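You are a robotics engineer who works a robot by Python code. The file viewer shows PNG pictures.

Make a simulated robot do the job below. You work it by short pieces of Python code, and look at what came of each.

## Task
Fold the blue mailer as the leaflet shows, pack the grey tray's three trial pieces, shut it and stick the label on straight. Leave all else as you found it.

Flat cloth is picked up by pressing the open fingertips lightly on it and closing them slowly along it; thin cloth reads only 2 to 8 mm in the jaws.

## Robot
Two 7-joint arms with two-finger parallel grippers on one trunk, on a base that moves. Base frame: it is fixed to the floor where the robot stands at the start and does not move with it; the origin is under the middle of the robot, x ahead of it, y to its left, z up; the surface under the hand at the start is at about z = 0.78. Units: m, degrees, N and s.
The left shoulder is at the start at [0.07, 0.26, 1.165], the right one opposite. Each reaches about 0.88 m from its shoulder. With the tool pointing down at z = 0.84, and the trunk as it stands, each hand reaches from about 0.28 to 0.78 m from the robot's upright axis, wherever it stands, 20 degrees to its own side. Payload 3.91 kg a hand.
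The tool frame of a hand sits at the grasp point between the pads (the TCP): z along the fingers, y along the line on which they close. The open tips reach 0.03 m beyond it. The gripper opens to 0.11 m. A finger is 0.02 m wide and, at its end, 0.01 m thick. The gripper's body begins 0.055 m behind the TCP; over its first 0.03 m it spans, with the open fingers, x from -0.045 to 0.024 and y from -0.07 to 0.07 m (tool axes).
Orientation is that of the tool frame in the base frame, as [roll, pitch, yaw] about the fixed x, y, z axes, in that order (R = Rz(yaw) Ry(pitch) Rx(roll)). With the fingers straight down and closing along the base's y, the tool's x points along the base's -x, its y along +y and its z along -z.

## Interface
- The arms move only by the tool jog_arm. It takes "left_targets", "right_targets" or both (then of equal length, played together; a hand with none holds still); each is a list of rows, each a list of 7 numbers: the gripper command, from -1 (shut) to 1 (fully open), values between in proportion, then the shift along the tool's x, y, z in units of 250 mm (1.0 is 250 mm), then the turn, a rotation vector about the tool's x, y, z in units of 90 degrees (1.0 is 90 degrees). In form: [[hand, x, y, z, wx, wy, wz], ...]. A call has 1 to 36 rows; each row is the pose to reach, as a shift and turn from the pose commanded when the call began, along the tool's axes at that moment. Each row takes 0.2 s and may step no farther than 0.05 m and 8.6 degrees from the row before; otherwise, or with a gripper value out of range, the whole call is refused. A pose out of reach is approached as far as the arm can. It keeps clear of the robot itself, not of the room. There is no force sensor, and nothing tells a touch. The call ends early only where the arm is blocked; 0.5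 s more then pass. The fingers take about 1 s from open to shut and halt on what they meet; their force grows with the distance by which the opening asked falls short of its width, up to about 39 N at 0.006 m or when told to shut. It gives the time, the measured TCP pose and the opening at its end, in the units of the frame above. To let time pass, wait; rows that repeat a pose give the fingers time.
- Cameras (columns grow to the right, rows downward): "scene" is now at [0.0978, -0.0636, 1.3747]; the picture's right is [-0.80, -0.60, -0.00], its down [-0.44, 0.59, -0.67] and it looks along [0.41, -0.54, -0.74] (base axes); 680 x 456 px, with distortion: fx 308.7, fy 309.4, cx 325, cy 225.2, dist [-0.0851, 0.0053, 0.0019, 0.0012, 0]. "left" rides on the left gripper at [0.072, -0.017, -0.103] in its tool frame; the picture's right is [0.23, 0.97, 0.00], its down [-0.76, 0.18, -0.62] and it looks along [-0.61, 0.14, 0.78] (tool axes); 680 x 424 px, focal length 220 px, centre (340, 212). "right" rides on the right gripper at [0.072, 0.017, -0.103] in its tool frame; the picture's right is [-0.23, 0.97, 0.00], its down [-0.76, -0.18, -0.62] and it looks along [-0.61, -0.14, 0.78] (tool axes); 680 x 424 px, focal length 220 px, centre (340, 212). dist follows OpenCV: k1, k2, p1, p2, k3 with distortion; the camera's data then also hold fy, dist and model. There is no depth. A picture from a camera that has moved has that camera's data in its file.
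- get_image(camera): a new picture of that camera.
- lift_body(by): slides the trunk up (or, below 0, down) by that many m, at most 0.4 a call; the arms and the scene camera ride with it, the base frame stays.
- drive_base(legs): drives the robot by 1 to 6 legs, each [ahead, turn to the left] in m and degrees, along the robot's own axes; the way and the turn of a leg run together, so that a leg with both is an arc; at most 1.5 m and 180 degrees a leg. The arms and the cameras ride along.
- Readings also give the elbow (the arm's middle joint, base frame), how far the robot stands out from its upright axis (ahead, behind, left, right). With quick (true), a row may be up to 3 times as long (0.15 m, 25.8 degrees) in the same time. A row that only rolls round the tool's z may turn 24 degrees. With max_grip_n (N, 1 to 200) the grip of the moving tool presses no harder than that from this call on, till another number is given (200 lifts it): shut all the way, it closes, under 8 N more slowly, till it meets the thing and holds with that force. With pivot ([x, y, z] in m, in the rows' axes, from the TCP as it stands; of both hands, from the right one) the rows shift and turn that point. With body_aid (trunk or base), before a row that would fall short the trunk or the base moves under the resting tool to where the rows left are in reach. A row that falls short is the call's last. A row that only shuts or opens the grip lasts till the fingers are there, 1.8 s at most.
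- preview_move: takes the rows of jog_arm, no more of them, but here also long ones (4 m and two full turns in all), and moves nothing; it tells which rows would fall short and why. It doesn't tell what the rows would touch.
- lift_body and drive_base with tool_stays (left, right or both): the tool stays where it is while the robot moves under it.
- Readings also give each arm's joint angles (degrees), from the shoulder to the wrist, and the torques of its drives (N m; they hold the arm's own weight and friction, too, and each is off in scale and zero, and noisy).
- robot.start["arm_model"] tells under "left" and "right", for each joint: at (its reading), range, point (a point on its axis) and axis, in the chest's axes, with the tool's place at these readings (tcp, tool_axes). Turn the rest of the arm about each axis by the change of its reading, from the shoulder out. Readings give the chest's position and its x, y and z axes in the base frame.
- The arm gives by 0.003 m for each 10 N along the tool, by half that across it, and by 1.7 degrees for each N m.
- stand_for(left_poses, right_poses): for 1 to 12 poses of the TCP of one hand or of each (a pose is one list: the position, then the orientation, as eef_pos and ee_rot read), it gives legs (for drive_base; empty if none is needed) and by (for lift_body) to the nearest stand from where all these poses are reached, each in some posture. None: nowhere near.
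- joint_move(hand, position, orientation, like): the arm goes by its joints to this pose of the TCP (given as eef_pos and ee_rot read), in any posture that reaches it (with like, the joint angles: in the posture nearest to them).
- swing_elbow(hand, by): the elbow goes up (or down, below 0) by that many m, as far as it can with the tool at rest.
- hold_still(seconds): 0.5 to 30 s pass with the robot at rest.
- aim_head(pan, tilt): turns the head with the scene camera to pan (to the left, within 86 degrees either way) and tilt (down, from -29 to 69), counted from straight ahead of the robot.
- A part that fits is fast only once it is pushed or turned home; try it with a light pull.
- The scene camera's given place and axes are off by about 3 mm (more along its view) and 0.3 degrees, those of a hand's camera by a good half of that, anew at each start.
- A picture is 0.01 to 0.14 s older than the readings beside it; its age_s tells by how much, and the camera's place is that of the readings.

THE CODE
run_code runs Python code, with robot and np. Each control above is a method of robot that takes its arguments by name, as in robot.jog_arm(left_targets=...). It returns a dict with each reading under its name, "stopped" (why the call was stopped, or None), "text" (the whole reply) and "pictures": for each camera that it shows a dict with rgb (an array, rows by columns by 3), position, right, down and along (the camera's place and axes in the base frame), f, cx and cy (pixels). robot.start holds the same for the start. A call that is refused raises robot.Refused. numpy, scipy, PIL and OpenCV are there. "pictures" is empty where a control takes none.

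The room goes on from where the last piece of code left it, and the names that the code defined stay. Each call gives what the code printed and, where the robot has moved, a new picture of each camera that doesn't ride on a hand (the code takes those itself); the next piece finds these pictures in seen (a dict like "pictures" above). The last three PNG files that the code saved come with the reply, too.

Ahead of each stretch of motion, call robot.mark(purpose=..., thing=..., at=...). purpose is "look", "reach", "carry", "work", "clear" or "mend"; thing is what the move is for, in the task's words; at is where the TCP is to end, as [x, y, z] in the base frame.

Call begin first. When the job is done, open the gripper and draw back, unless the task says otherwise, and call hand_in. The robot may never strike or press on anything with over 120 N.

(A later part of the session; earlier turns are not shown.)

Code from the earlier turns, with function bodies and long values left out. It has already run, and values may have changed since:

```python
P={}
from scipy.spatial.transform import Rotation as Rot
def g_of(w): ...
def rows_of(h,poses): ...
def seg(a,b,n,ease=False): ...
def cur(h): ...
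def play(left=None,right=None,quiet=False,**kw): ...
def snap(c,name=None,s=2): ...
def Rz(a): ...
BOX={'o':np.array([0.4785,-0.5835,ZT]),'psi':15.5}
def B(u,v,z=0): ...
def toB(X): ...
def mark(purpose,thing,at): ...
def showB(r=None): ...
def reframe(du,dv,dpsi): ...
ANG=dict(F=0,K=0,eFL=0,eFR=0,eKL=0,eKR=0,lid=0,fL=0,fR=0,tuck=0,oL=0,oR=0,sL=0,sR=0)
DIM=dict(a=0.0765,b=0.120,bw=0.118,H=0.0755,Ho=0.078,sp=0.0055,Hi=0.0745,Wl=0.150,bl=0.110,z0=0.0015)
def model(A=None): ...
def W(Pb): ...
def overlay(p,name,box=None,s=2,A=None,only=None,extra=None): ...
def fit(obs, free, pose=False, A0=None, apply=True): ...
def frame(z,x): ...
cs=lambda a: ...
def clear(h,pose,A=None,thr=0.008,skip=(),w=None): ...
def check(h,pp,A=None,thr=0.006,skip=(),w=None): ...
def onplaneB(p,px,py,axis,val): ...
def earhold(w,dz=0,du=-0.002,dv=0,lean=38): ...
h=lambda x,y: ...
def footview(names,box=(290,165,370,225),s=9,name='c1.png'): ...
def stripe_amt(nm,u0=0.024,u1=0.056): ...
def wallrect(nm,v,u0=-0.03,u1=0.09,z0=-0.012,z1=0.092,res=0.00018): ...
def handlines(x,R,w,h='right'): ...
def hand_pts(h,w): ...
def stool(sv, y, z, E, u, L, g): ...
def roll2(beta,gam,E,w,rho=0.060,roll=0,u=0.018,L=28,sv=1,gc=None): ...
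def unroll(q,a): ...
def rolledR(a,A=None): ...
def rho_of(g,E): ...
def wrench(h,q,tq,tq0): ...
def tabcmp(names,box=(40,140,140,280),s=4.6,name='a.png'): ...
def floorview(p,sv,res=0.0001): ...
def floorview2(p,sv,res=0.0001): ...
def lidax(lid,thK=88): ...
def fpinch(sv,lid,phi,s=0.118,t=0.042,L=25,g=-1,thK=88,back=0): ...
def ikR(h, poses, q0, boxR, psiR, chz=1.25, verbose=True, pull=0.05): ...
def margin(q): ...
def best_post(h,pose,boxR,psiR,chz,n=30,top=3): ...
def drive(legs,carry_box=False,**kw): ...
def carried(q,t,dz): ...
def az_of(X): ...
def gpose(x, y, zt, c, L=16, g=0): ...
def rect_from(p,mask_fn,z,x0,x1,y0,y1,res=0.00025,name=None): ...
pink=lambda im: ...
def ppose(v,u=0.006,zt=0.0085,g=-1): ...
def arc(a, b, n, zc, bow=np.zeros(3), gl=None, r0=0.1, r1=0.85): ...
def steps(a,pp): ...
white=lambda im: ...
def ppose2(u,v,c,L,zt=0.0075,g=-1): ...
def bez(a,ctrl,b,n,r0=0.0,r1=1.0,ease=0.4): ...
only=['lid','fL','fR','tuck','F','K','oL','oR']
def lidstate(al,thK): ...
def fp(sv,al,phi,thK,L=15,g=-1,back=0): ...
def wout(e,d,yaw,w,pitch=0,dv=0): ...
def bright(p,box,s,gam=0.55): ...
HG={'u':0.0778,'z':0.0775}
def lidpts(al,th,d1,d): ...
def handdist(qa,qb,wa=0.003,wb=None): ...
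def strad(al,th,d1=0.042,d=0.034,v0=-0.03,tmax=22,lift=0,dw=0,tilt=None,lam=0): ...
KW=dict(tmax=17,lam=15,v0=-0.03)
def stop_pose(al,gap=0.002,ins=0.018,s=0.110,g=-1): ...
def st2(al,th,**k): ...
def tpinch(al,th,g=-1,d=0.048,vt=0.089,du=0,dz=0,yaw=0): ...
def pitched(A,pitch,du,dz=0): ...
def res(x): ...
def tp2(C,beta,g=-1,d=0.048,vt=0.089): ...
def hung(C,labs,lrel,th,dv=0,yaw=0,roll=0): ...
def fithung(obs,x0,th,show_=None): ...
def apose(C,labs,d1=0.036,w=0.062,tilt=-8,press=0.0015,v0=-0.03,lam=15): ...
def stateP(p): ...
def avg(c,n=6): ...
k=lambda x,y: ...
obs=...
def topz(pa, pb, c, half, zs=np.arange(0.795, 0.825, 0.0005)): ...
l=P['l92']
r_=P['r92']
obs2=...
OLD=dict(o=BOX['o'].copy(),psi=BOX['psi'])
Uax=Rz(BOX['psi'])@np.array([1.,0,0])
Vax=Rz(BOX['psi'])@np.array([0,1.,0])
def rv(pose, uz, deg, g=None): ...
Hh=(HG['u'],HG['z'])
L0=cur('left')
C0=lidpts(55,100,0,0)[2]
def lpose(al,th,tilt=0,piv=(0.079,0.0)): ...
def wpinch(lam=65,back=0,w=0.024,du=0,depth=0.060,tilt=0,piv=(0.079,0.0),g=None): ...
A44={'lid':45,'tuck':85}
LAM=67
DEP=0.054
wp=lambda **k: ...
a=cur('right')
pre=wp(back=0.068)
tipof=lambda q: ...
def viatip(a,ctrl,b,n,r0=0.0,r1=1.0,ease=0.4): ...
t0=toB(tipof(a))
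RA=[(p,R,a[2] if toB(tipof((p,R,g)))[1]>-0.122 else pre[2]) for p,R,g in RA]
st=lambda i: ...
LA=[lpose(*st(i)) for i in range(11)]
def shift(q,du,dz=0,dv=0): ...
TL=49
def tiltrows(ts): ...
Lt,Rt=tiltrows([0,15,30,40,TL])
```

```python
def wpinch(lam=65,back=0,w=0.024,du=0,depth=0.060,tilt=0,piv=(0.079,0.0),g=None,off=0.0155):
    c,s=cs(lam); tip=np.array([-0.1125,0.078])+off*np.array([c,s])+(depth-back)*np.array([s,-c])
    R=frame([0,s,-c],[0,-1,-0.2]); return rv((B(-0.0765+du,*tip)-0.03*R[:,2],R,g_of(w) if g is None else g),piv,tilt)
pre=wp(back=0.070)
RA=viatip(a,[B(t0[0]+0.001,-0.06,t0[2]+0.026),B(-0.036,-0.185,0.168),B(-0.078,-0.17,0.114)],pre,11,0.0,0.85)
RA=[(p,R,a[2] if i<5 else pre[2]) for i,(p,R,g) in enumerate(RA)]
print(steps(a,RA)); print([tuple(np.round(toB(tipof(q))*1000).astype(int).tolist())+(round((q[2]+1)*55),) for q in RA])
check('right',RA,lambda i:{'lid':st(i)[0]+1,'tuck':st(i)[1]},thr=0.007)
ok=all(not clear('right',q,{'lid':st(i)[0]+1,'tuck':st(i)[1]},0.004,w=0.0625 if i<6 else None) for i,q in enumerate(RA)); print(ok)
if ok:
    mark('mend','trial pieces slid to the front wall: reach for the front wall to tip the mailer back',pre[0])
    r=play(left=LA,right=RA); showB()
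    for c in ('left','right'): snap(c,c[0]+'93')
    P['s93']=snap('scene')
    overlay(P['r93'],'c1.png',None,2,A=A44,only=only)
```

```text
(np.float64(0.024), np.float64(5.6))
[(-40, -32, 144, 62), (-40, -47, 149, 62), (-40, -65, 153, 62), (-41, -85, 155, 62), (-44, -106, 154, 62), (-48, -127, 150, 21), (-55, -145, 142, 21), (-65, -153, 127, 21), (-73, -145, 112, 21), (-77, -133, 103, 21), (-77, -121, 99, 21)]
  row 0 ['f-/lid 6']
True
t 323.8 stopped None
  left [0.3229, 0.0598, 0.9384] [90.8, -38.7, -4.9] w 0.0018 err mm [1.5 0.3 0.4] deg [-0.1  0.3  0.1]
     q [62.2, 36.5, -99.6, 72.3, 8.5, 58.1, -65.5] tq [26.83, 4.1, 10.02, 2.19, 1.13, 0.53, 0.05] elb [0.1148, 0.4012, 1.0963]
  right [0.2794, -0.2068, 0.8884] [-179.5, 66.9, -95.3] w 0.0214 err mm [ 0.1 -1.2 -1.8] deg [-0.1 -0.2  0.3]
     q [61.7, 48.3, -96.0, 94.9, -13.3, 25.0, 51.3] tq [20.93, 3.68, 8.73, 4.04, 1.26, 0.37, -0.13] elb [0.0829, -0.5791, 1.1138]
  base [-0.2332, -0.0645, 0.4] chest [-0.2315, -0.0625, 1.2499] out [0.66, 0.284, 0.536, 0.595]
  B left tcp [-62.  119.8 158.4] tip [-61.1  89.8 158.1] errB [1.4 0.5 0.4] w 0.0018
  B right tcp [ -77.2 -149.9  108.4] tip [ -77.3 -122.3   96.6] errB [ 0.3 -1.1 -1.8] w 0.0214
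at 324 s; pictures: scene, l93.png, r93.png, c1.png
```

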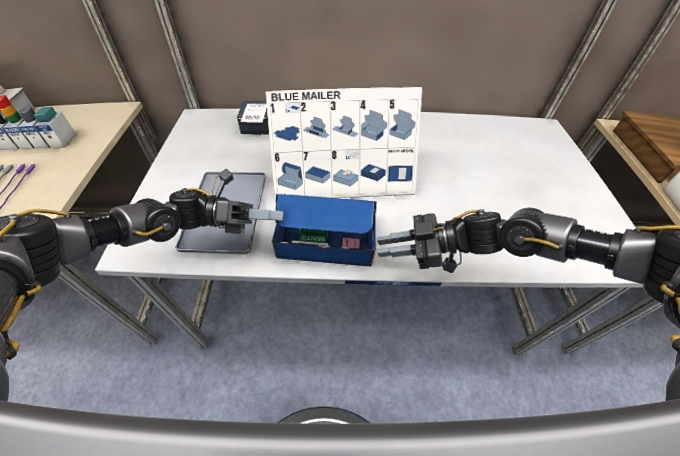

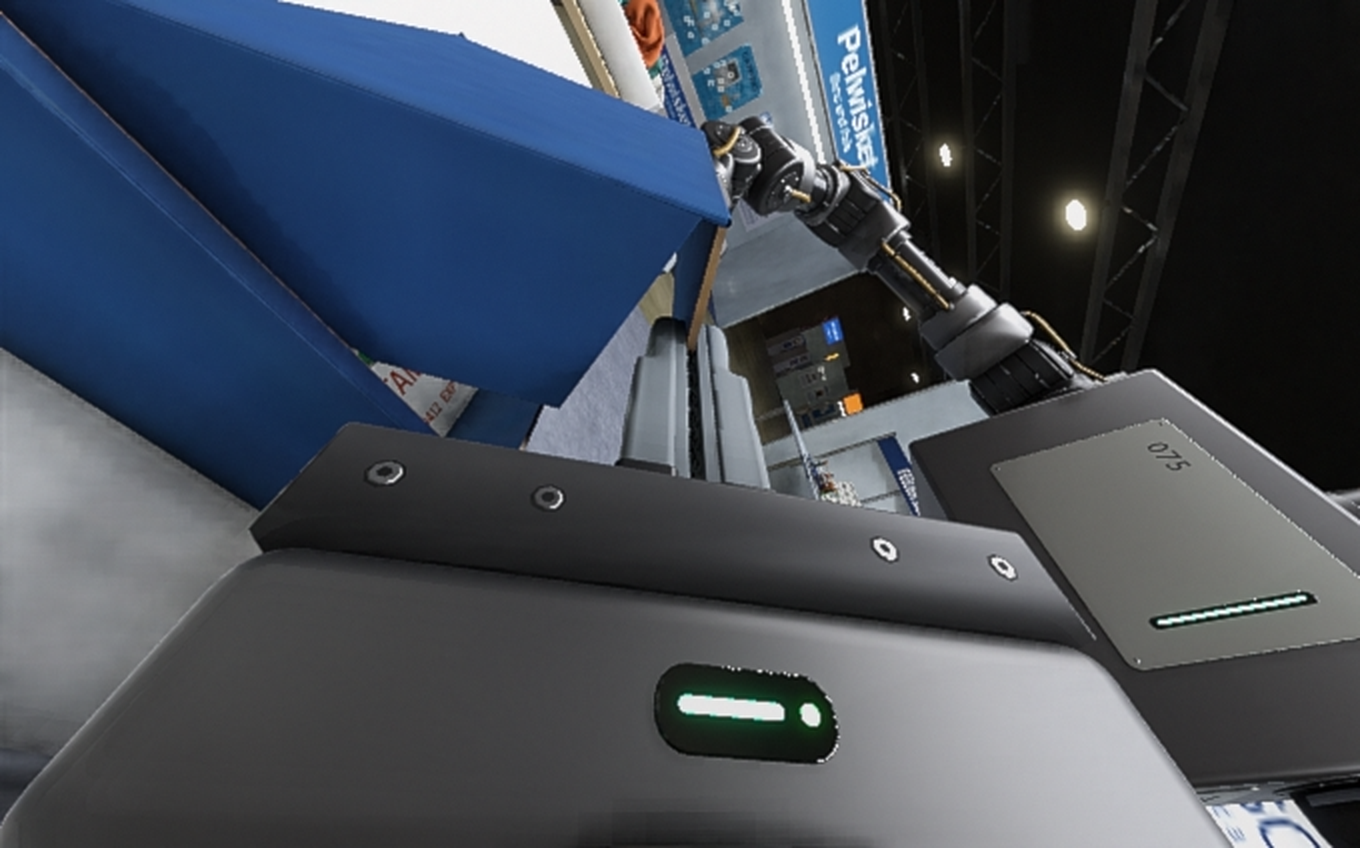

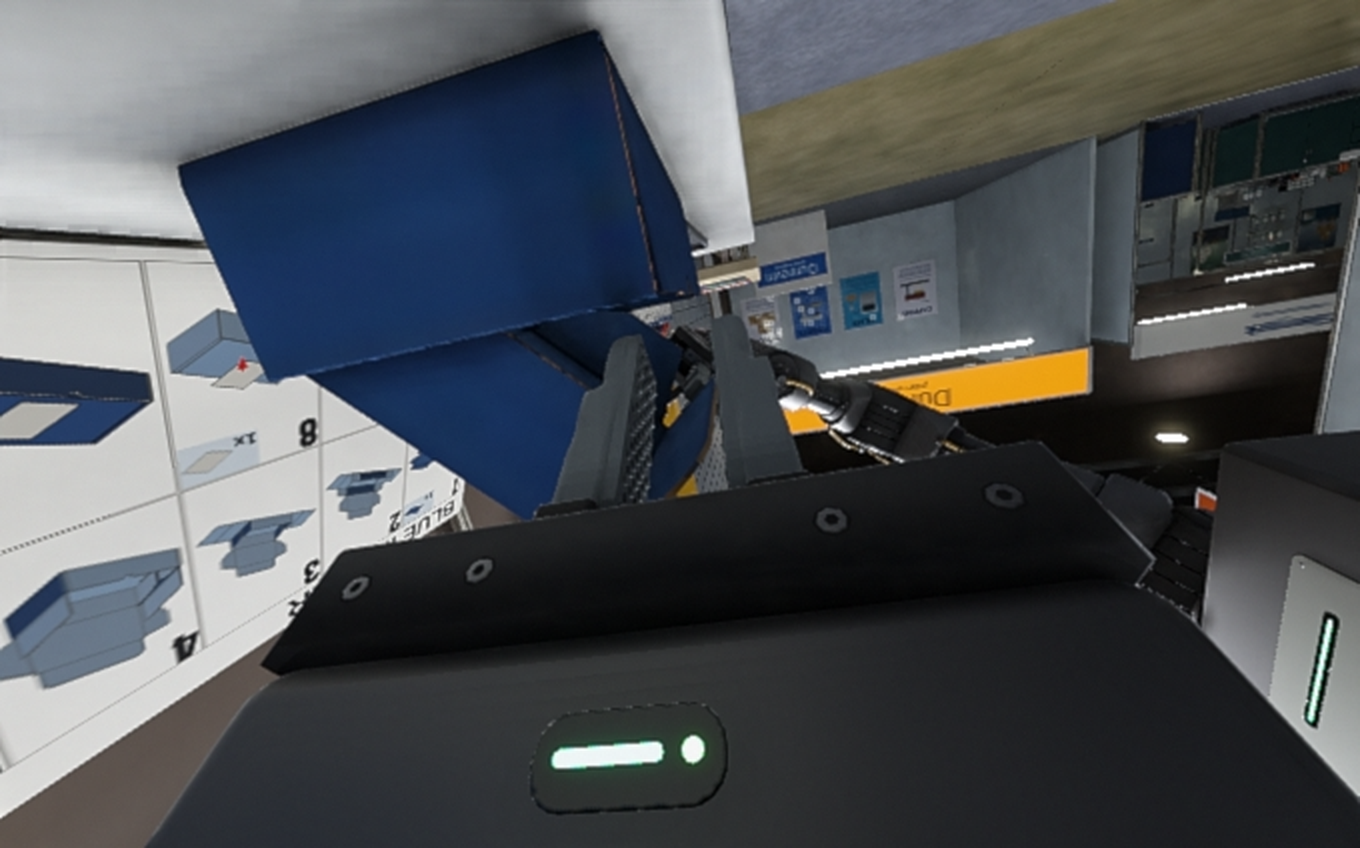

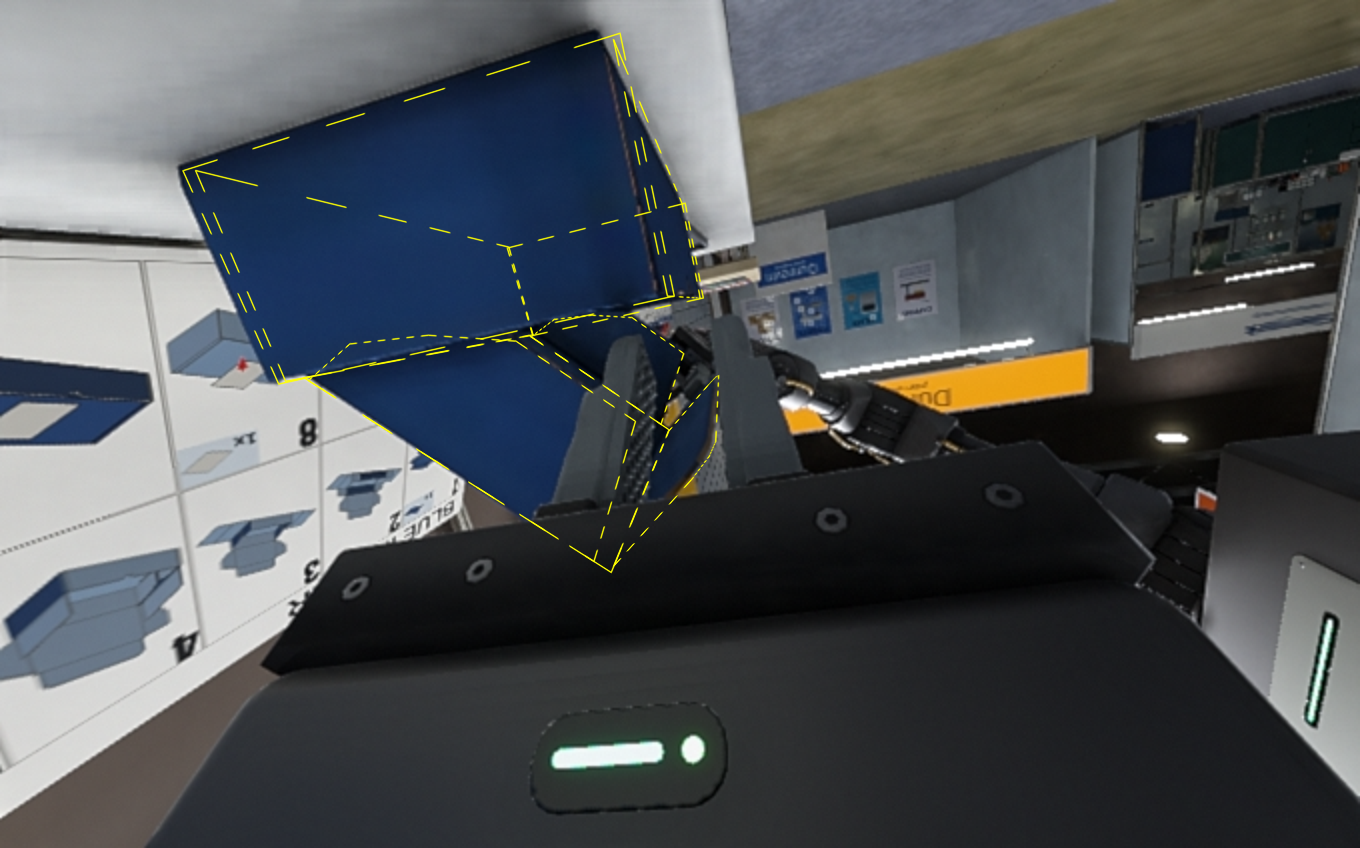

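```python
r_=P['r93']
for q in ((659,292),(603,36)): print(onplaneB(r_,*h(*q),1,-0.118))
print(onplaneB(r_,*h(697,293),1,0.118),onplaneB(r_,*h(272,381),1,-0.121),onplaneB(r_,*h(179,166),1,-0.121))
P['s93']=avg('scene'); bright(P['s93'],(255,185,395,280),10).save('c1.png')
du=(onplaneB(r_,*h(659,292),1,-0.118)[0]+76.5)/1000-0.001; print(du)
```

```text
[ -74.1 -118.    75.3]
[ -73.7 -118.    -0. ]
[-75.  118.   72.9] [  79.9 -121.    76.1] [  78.4 -121.     0.6]
0.0014000000000000058
at 324 s; pictures: c1.png
```

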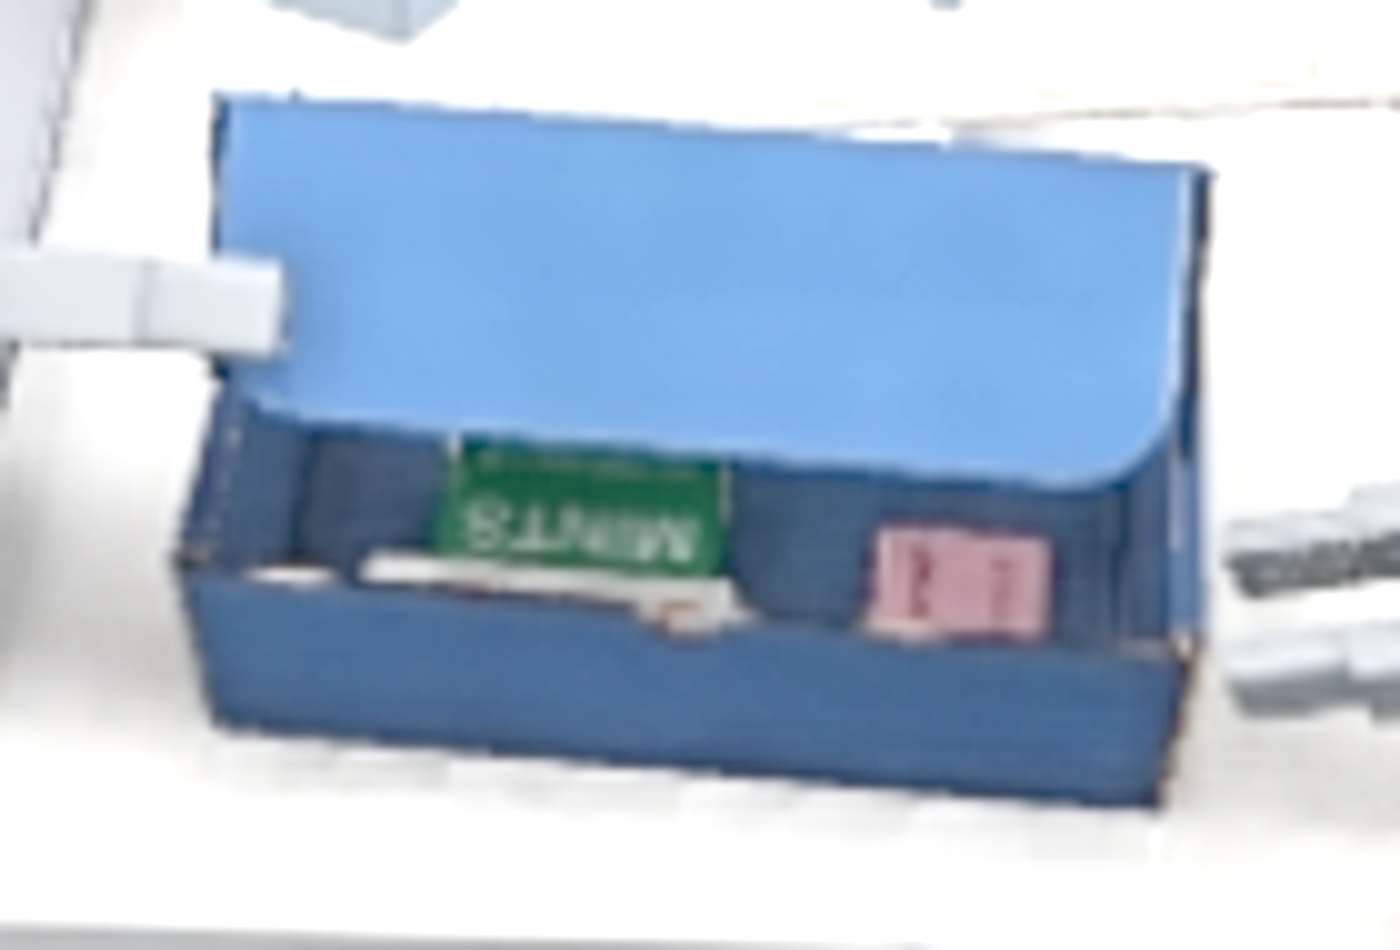

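```python
s=P['s93']
print('wall top',onplaneB(s,*k(500,595),2,0.077),onplaneB(s,*k(1000,637),2,0.077))
for z in (0.017,0.021):
    print(z,'soap back',onplaneB(s,*k(965,530),2,z),'vit back',onplaneB(s,*k(540,562),2,z),'mints back',onplaneB(s,*k(590,448),2,z))
```

```text
wall top [-72.9  45.7  77. ] [-71.3 -71.6  77. ]
0.017 soap back [  2.  -62.9  17. ] vit back [-20.9  46.4  17. ] mints back [17.4 38.6 17. ]
0.021 soap back [ -0.9 -62.8  21. ] vit back [-23.7  45.8  21. ] mints back [14.4 38.  21. ]
at 324 s; pictures: none, as the robot has not moved
```

```python
DU=0.002
wp=lambda **k: wpinch(**{**dict(lam=LAM,depth=DEP,w=0.021,du=DU),**k})
pp=seg(cur('right'),wp(),4,True)+[wp(g=-1)]
mark('mend','front wall of the mailer: pinch it',pp[-1][0])
r=play(right=pp); showB()
for c in ('left','right'): snap(c,c[0]+'94')
```

```text
t 325.7 stopped None
  left [0.3228, 0.0594, 0.9381] [91.0, -38.6, -5.2] w 0.0018 err mm [ 1.4 -0.1  0.1] deg [ 0.1  0.4 -0.1]
     q [62.3, 36.5, -99.7, 72.3, 8.4, 58.2, -65.5] tq [26.7, 4.98, 9.23, 2.07, 1.18, 0.7, -0.08] elb [0.1148, 0.4012, 1.0963]
  right [0.2894, -0.1443, 0.8606] [-179.3, 66.9, -95.1] w 0.0026 err mm [ 0.4 -2.4 -2.3] deg [-0.1 -0.3  0.3]
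     q [58.9, 39.0, -95.1, 89.2, -12.6, 21.3, 50.8] tq [23.2, 1.82, 9.08, 3.92, 1.39, 0.39, 0.04] elb [0.1083, -0.5367, 1.0864]
  base [-0.2332, -0.0645, 0.4] chest [-0.2314, -0.0626, 1.2499] out [0.66, 0.284, 0.535, 0.547]
  B left tcp [-62.  119.4 158.1] tip [-61.3  89.4 157.7] errB [1.4 0.1 0.1] w 0.0018
  B right tcp [-73.9 -86.7  80.6] tip [-73.9 -59.1  68.8] errB [ 0.6 -2.4 -2.3] w 0.0026
at 326 s; pictures: scene, l94.png, r94.png
```

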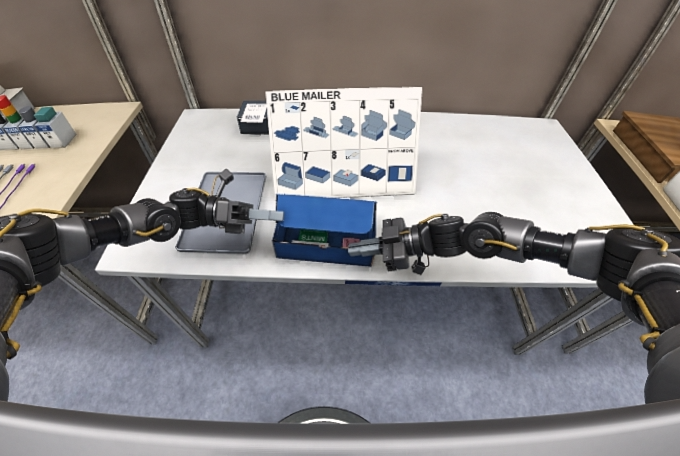

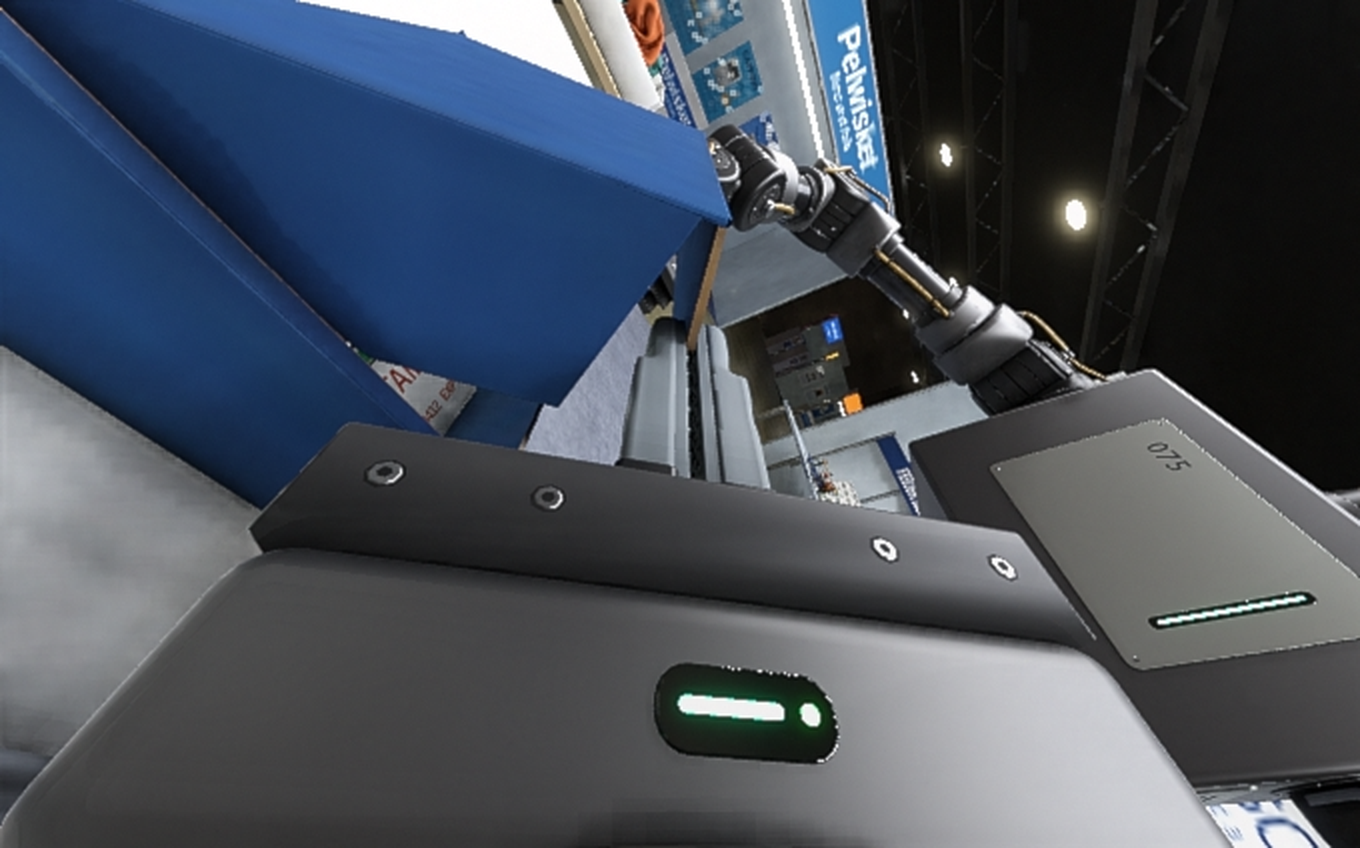

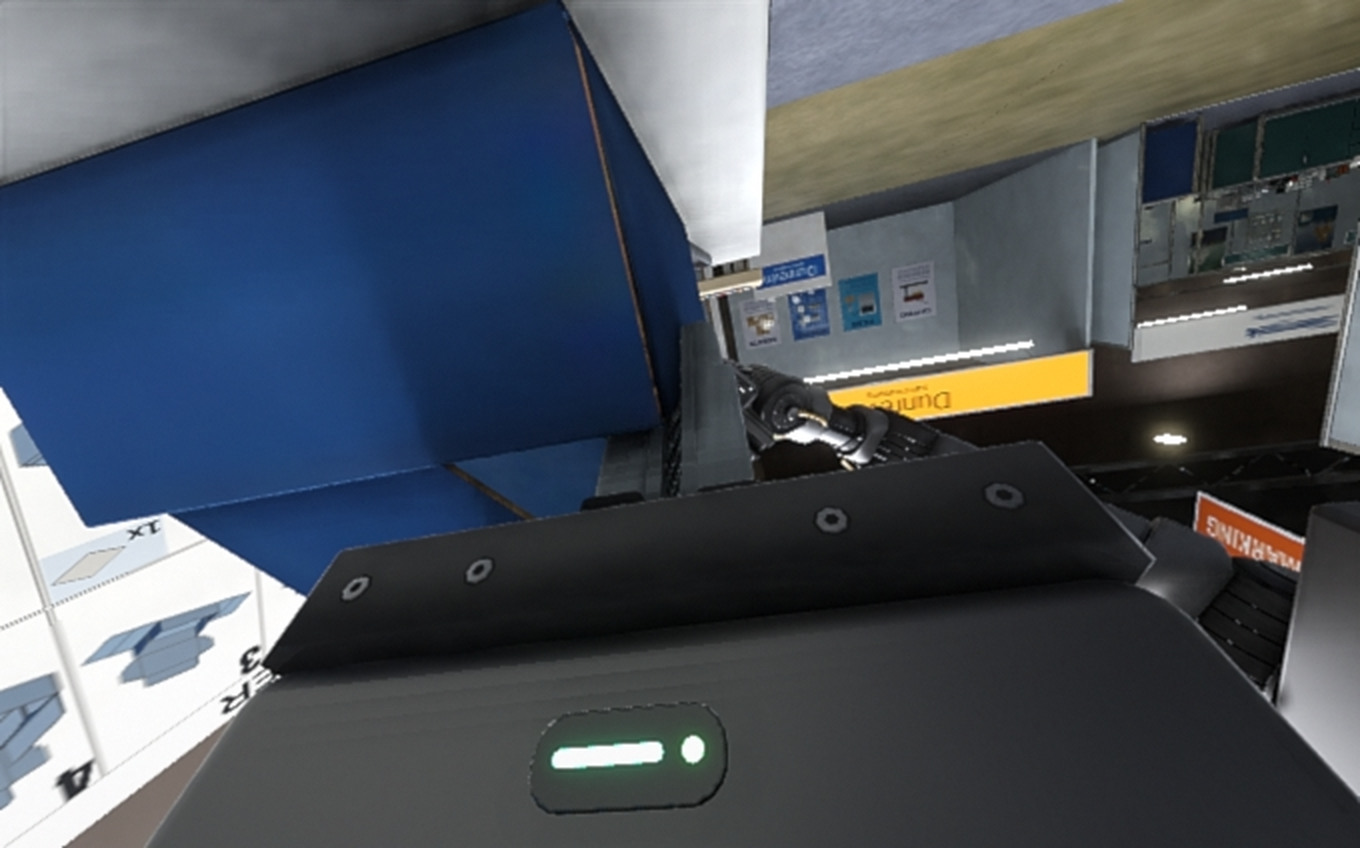

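```python
def tiltrows(ts):
    f=lambda q,t: shift(q,-0.06*t/TL,0.004*min(t/12,1))
    return [f(lpose(44,85,t),t) for t in ts],[f(wp(tilt=t,g=-1),t) for t in ts]
ez=lambda n,e=0.6:[(1-e)*t+e*(3*t*t-2*t**3) for t in np.arange(1,n+1)/n]
Lt,Rt=tiltrows([45*t for t in ez(9)]); print(steps(cur('left'),Lt),steps(cur('right'),Rt))
mark('mend','blue mailer: tip it back so the trial pieces slide off the front wall',Rt[-1][0])
r=play(left=Lt,right=Rt); showB()
for c in ('left','right'): snap(c,c[0]+'95')
```

```text
(np.float64(0.017), np.float64(6.5)) (np.float64(0.015), np.float64(6.5))
t 328.0 stopped None
  left [0.4208, 0.0494, 0.9949] [91.5, 6.4, -5.6] w 0.0018 err mm [ 1.6  0.3 -1.5] deg [-0.1  0.4 -0.3]
     q [69.0, 24.2, -89.7, 47.1, -12.6, 72.0, -26.4] tq [32.98, 0.13, 8.14, 1.04, 1.21, 0.4, 0.0] elb [0.1666, 0.3245, 1.1234]
  right [0.3385, -0.1511, 0.9497] [111.3, 40.9, -154.7] w 0.0025 err mm [ 1.3 -4.1 -1.5] deg [ 0.2 -0.2  0.4]
     q [68.4, 32.5, -88.4, 71.7, -32.1, 50.2, 89.9] tq [28.0, 0.21, 10.29, 3.59, 1.22, 0.85, 0.16] elb [0.1554, -0.4952, 1.1245]
  base [-0.2333, -0.0645, 0.4] chest [-0.2318, -0.0633, 1.2492] out [0.765, 0.284, 0.452, 0.508]
  B left tcp [ 36.5 119.7 214.9] tip [ 36.6  89.7 214.1] errB [ 1.6  0.4 -1.5] w 0.0018
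  B right tcp [-24.3 -88.3 169.7] tip [-32.8 -60.7 161.5] errB [ 1.7 -4.  -1.5] w 0.0025
at 328 s; pictures: scene, l95.png, r95.png
```

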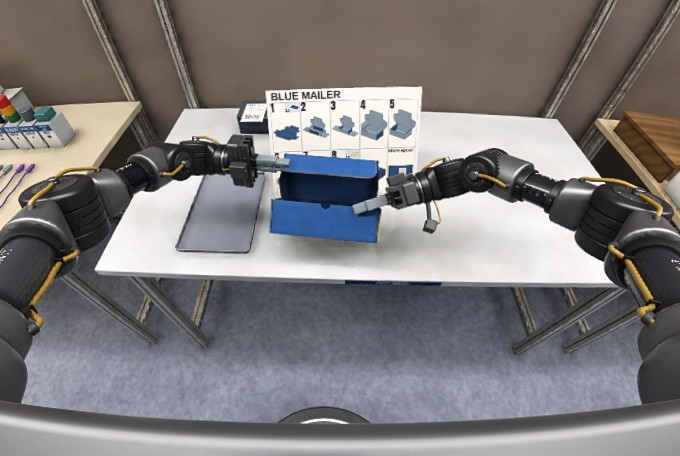

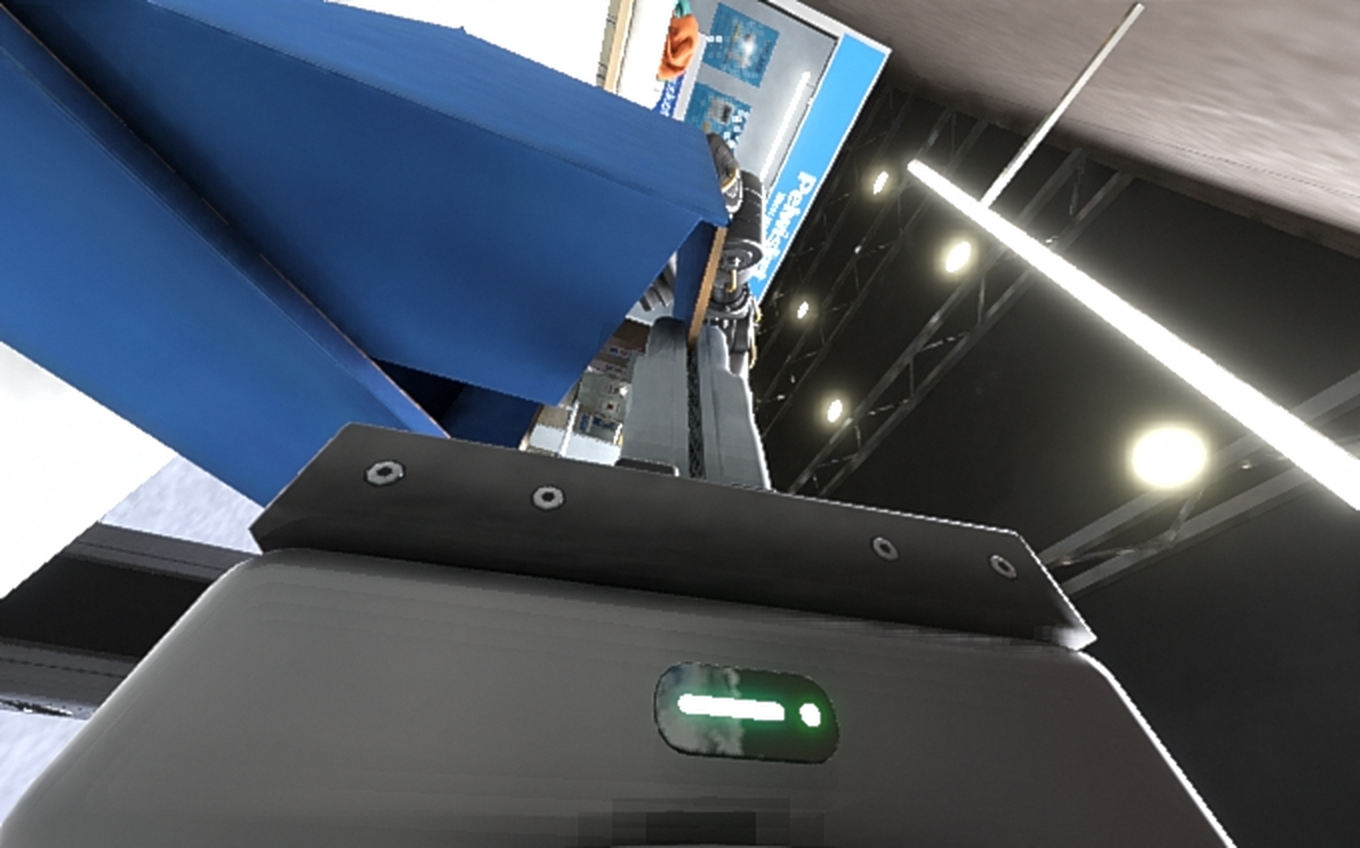

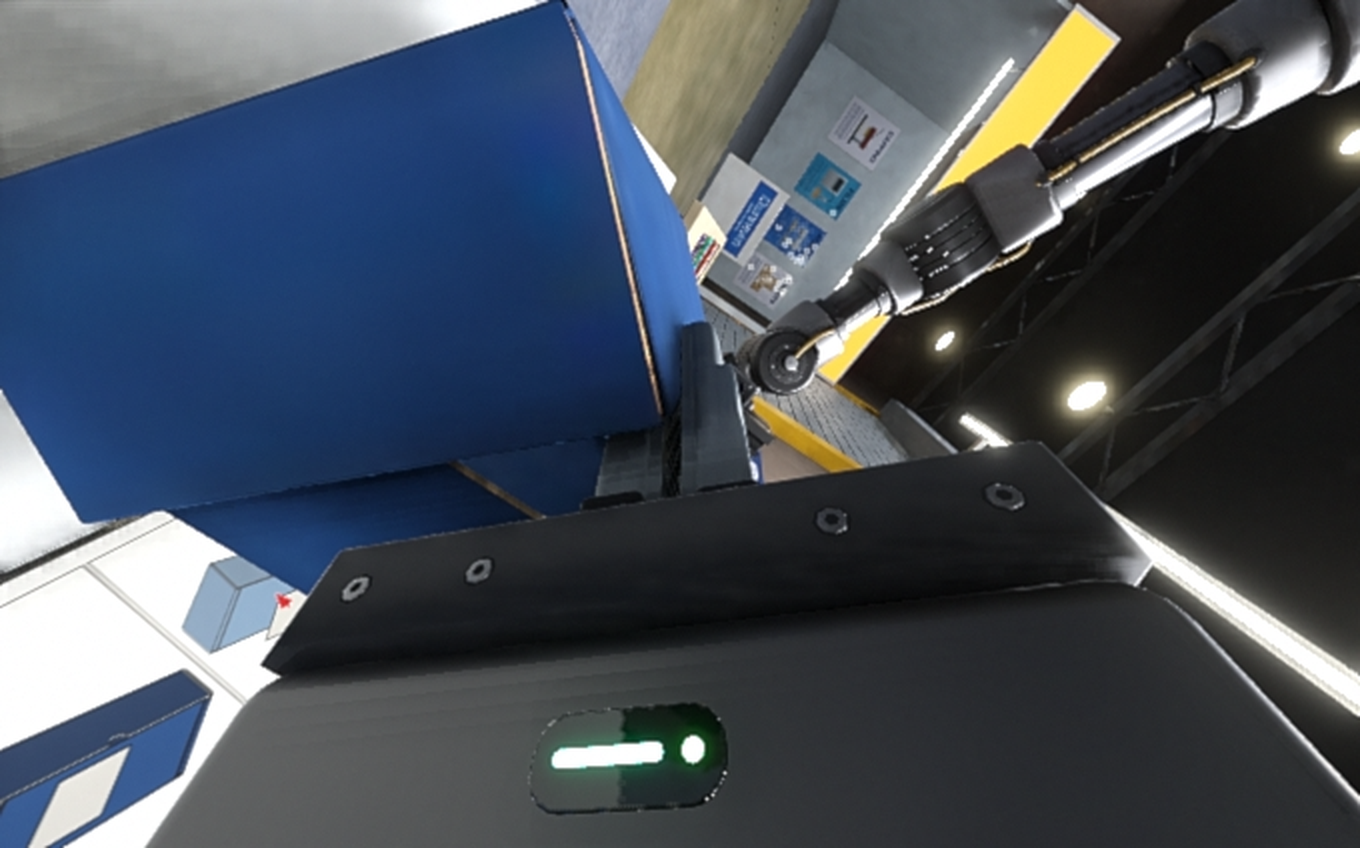

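```python
Lt,Rt=tiltrows([45*(1-t) for t in ez(9)])
mark('mend','blue mailer: set it level on the table again',Rt[-1][0])
r=play(left=Lt,right=Rt); showB()
snap('left','l96'); P['r96']=snap('right')
P['s96']=avg('scene'); bright(P['s96'],(255,185,395,280),10).save('c1.png')
```

```text
t 330.2 stopped None
  left [0.3212, 0.0585, 0.9391] [91.0, -38.6, -5.0] w 0.0016 err mm [-0.2 -1.   1.1] deg [0.1 0.4 0.1]
     q [62.4, 36.8, -99.2, 73.2, 7.4, 57.6, -66.0] tq [25.86, 3.22, 9.55, 2.82, 1.35, 0.99, -0.05] elb [0.1147, 0.4027, 1.097]
  right [0.2901, -0.1442, 0.8626] [-179.2, 67.1, -94.9] w 0.0025 err mm [ 1.1 -2.3 -0.3] deg [ 0.1 -0.3  0.4]
     q [59.0, 39.1, -95.1, 89.1, -12.4, 21.7, 50.9] tq [24.12, 2.2, 9.02, 2.76, 1.3, -0.03, -0.03] elb [0.1089, -0.536, 1.0821]
  base [-0.2332, -0.0645, 0.4] chest [-0.2322, -0.0631, 1.2493] out [0.659, 0.284, 0.537, 0.548]
  B left tcp [-63.5 118.3 159.1] tip [-62.7  88.3 158.7] errB [-0.1 -1.   1.1] w 0.0016
  B right tcp [-73.2 -86.5  82.6] tip [-73.3 -58.9  70.9] errB [ 1.3 -2.2 -0.3] w 0.0025
at 330 s; pictures: scene, l96.png, c1.png
```

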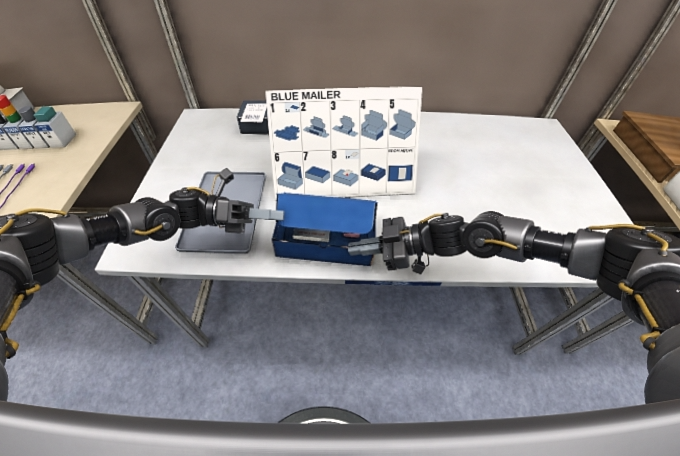

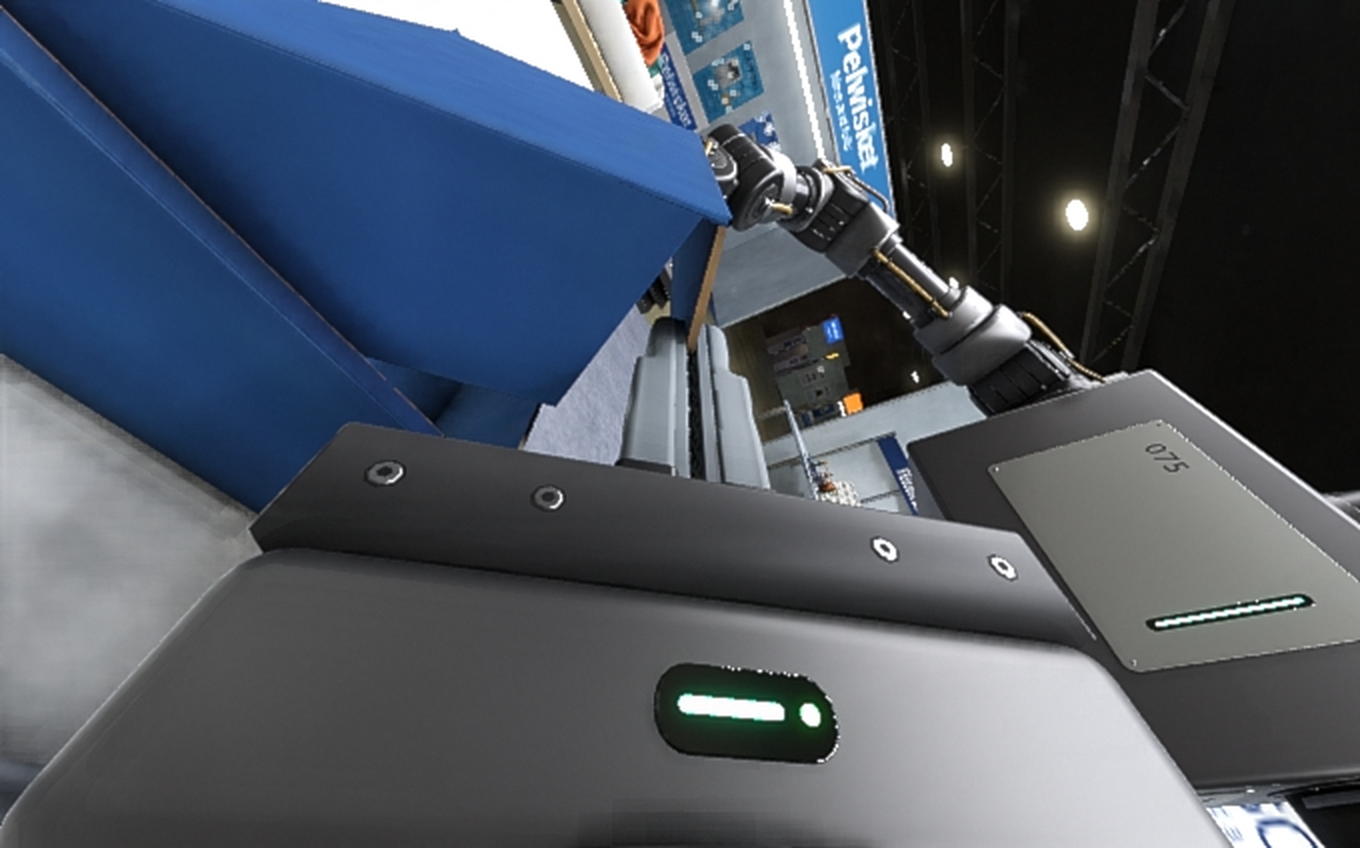

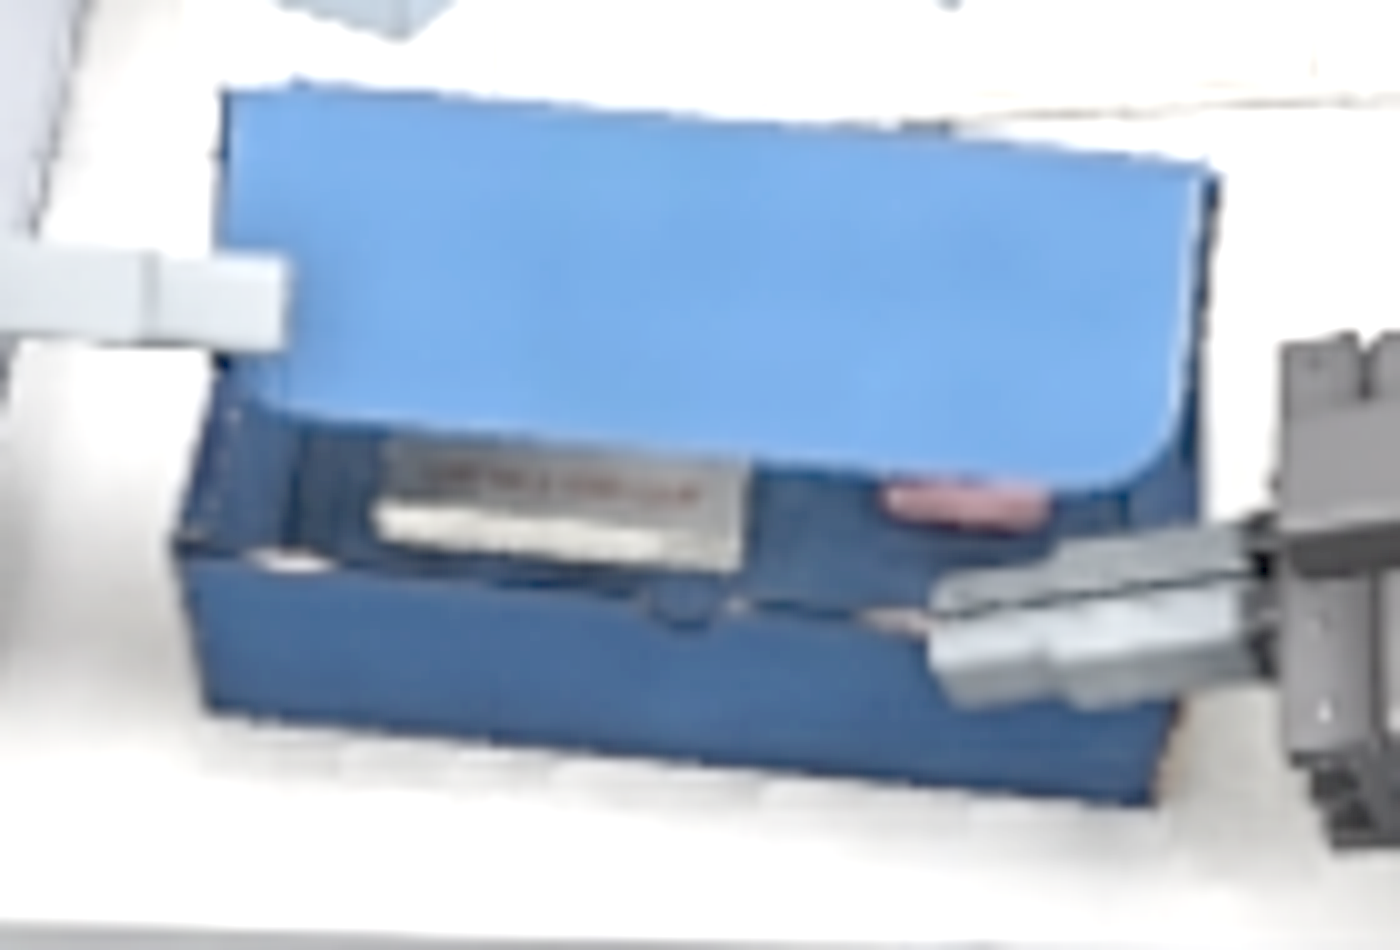

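```python
D1=D2=0.047
SK=dict(d1=D1,d=D2,**KW)
hov=strad(55,90,lift=0.005,dw=0.008,**SK)
print('hover w',(hov[2]+1)*55,toB(tipof(hov)))
a=cur('right'); o1=wp(); out=wp(back=0.066)
Rr=[o1]+seg(o1,out,3)
Rb=viatip(out,[B(-0.078,-0.17,0.114),B(-0.040,-0.19,0.165),B(toB(tipof(hov))[0]-0.001,-0.06,toB(tipof(hov))[2]+0.034)],hov,11,0.15,1.0)
Rb=[(p,R,out[2] if i<1 else hov[2]) for i,(p,R,g) in enumerate(Rb)]
RR=Rr+Rb
st2=lambda i:(lambda t:(44+11*t,85+5*t))((lambda t:3*t*t-2*t**3)(np.clip((i-3)/6,0,1)))
LL=[lpose(*st2(i)) for i in range(len(RR))]
print(steps(a,RR),steps(cur('left'),LL)); print([tuple(np.round(toB(tipof(q))*1000).astype(int).tolist())+(round((q[2]+1)*55),) for q in RR])
check('right',RR,lambda i:{'lid':st2(i)[0]+1,'tuck':st2(i)[1]},thr=0.007)
for al,th in ((55,90),(55,100),(57,110),(68,110)):
    q=strad(al,th,**SK); print(al,th,np.round(toB(tipof(q))*1000,1),round((q[2]+1)*55,1),np.round(Rz(-BOX['psi'])@q[1][:,2],2),clear('right',q,{'lid':al+1,'tuck':th},0.012),np.round(lidpts(al,th,0,0)[3]*1000))
print(robot.preview_move(right_targets=rows_of('right',RR+[strad(68,110,**SK)]))['text'][:300])
```

```text
hover w 76.23580438450183 [-0.03640836 -0.02175496  0.13743303]
(np.float64(0.024), np.float64(5.7)) (np.float64(0.008), np.float64(3.9))
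[(-75, -57, 71, 21), (-75, -77, 80, 21), (-74, -97, 88, 21), (-74, -117, 97, 21), (-74, -130, 102, 21), (-72, -143, 111, 76), (-65, -153, 125, 76), (-55, -147, 141, 76), (-48, -129, 151, 76), (-43, -108, 156, 76), (-40, -87, 157, 76), (-38, -66, 155, 76), (-37, -48, 151, 76), (-37, -33, 145, 76), (-36, -22, 137, 76)]
  row 0 ['f-/fR 5', 'f-/iR 6']
  row 1 ['f-/fR 5', 'f-/iR 7']
  row 2 ['f-/fR 6', 'f-/iR 7']
  row 14 ['f+/tuck 3']
55 90 [-39.5 -21.8 131.8] 68.2 [ 0.17  0.26 -0.95] ['f+/tuck 0', 'f-/lid 0'] [-85. 106.]
55 100 [-36.  -21.8 129.7] 62.3 [ 0.25  0.26 -0.93] ['f+/tuck 0', 'f-/lid 0'] [-75. 100.]
57 110 [-33.9 -21.8 124.3] 56.0 [ 0.36  0.26 -0.9 ] ['f+/tuck 0', 'f-/lid 0'] [-64.  91.]
68 110 [-40.8 -21.8 102.1] 56.0 [ 0.53  0.26 -0.81] ['f+/F 7', 'f+/tuck 0', 'f-/lid 0'] [-64.  64.]
every row is in reach
at 330 s; pictures: scene
```

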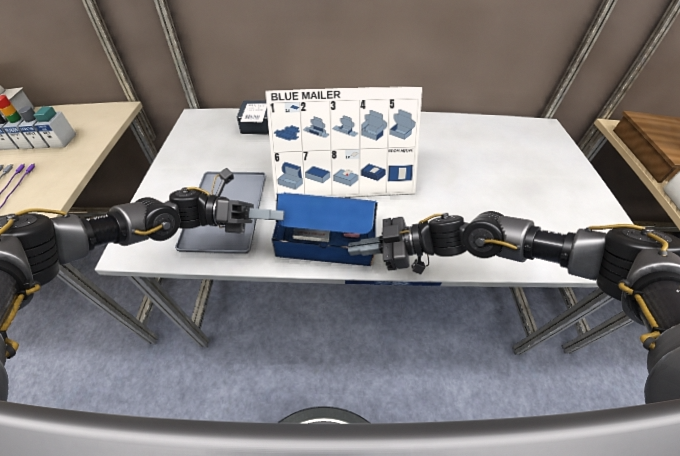

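```python
mark('reach','lid and tuck flap of the mailer',hov[0])
r=play(left=LL,right=RR); showB()
for c in ('left','right'): snap(c,c[0]+'97')
P['s97']=avg('scene'); overlay(P['r97'],'c1.png',None,2,A={'lid':56,'tuck':90},only=only)
```

```text
t 334.2 stopped None
  left [0.3129, 0.0597, 0.9065] [89.4, -54.6, -3.9] w 0.0016 err mm [ 1.1 -0.8 -0.5] deg [-0.6  0.5 -0. ]
     q [58.9, 34.4, -102.1, 67.8, 14.7, 60.4, -80.4] tq [26.18, 4.44, 7.93, 1.45, 0.98, 0.63, -0.05] elb [0.1132, 0.3876, 1.0799]
  right [0.3264, -0.0944, 0.9439] [-169.2, 14.6, -93.2] w 0.0766 err mm [-1.2 -3.6 -2.1] deg [-0.2 -0.4  0. ]
     q [91.6, 13.3, -104.7, 93.4, -59.9, -8.5, 84.0] tq [28.13, 0.42, 8.65, 0.5, 0.52, -0.49, -0.04] elb [0.215, -0.3772, 1.258]
  base [-0.2333, -0.0645, 0.4] chest [-0.2319, -0.0637, 1.2548] out [0.638, 0.284, 0.525, 0.385]
  B left tcp [-71.9 118.6 126.5] tip [-71.1  88.6 126.7] errB [ 1.2 -0.7 -0.5] w 0.0016
  B right tcp [-42.3 -33.2 163.9] tip [-37.1 -25.5 135.4] errB [-0.9 -3.7 -2.1] w 0.0766
at 334 s; pictures: scene, l97.png, r97.png, c1.png
```

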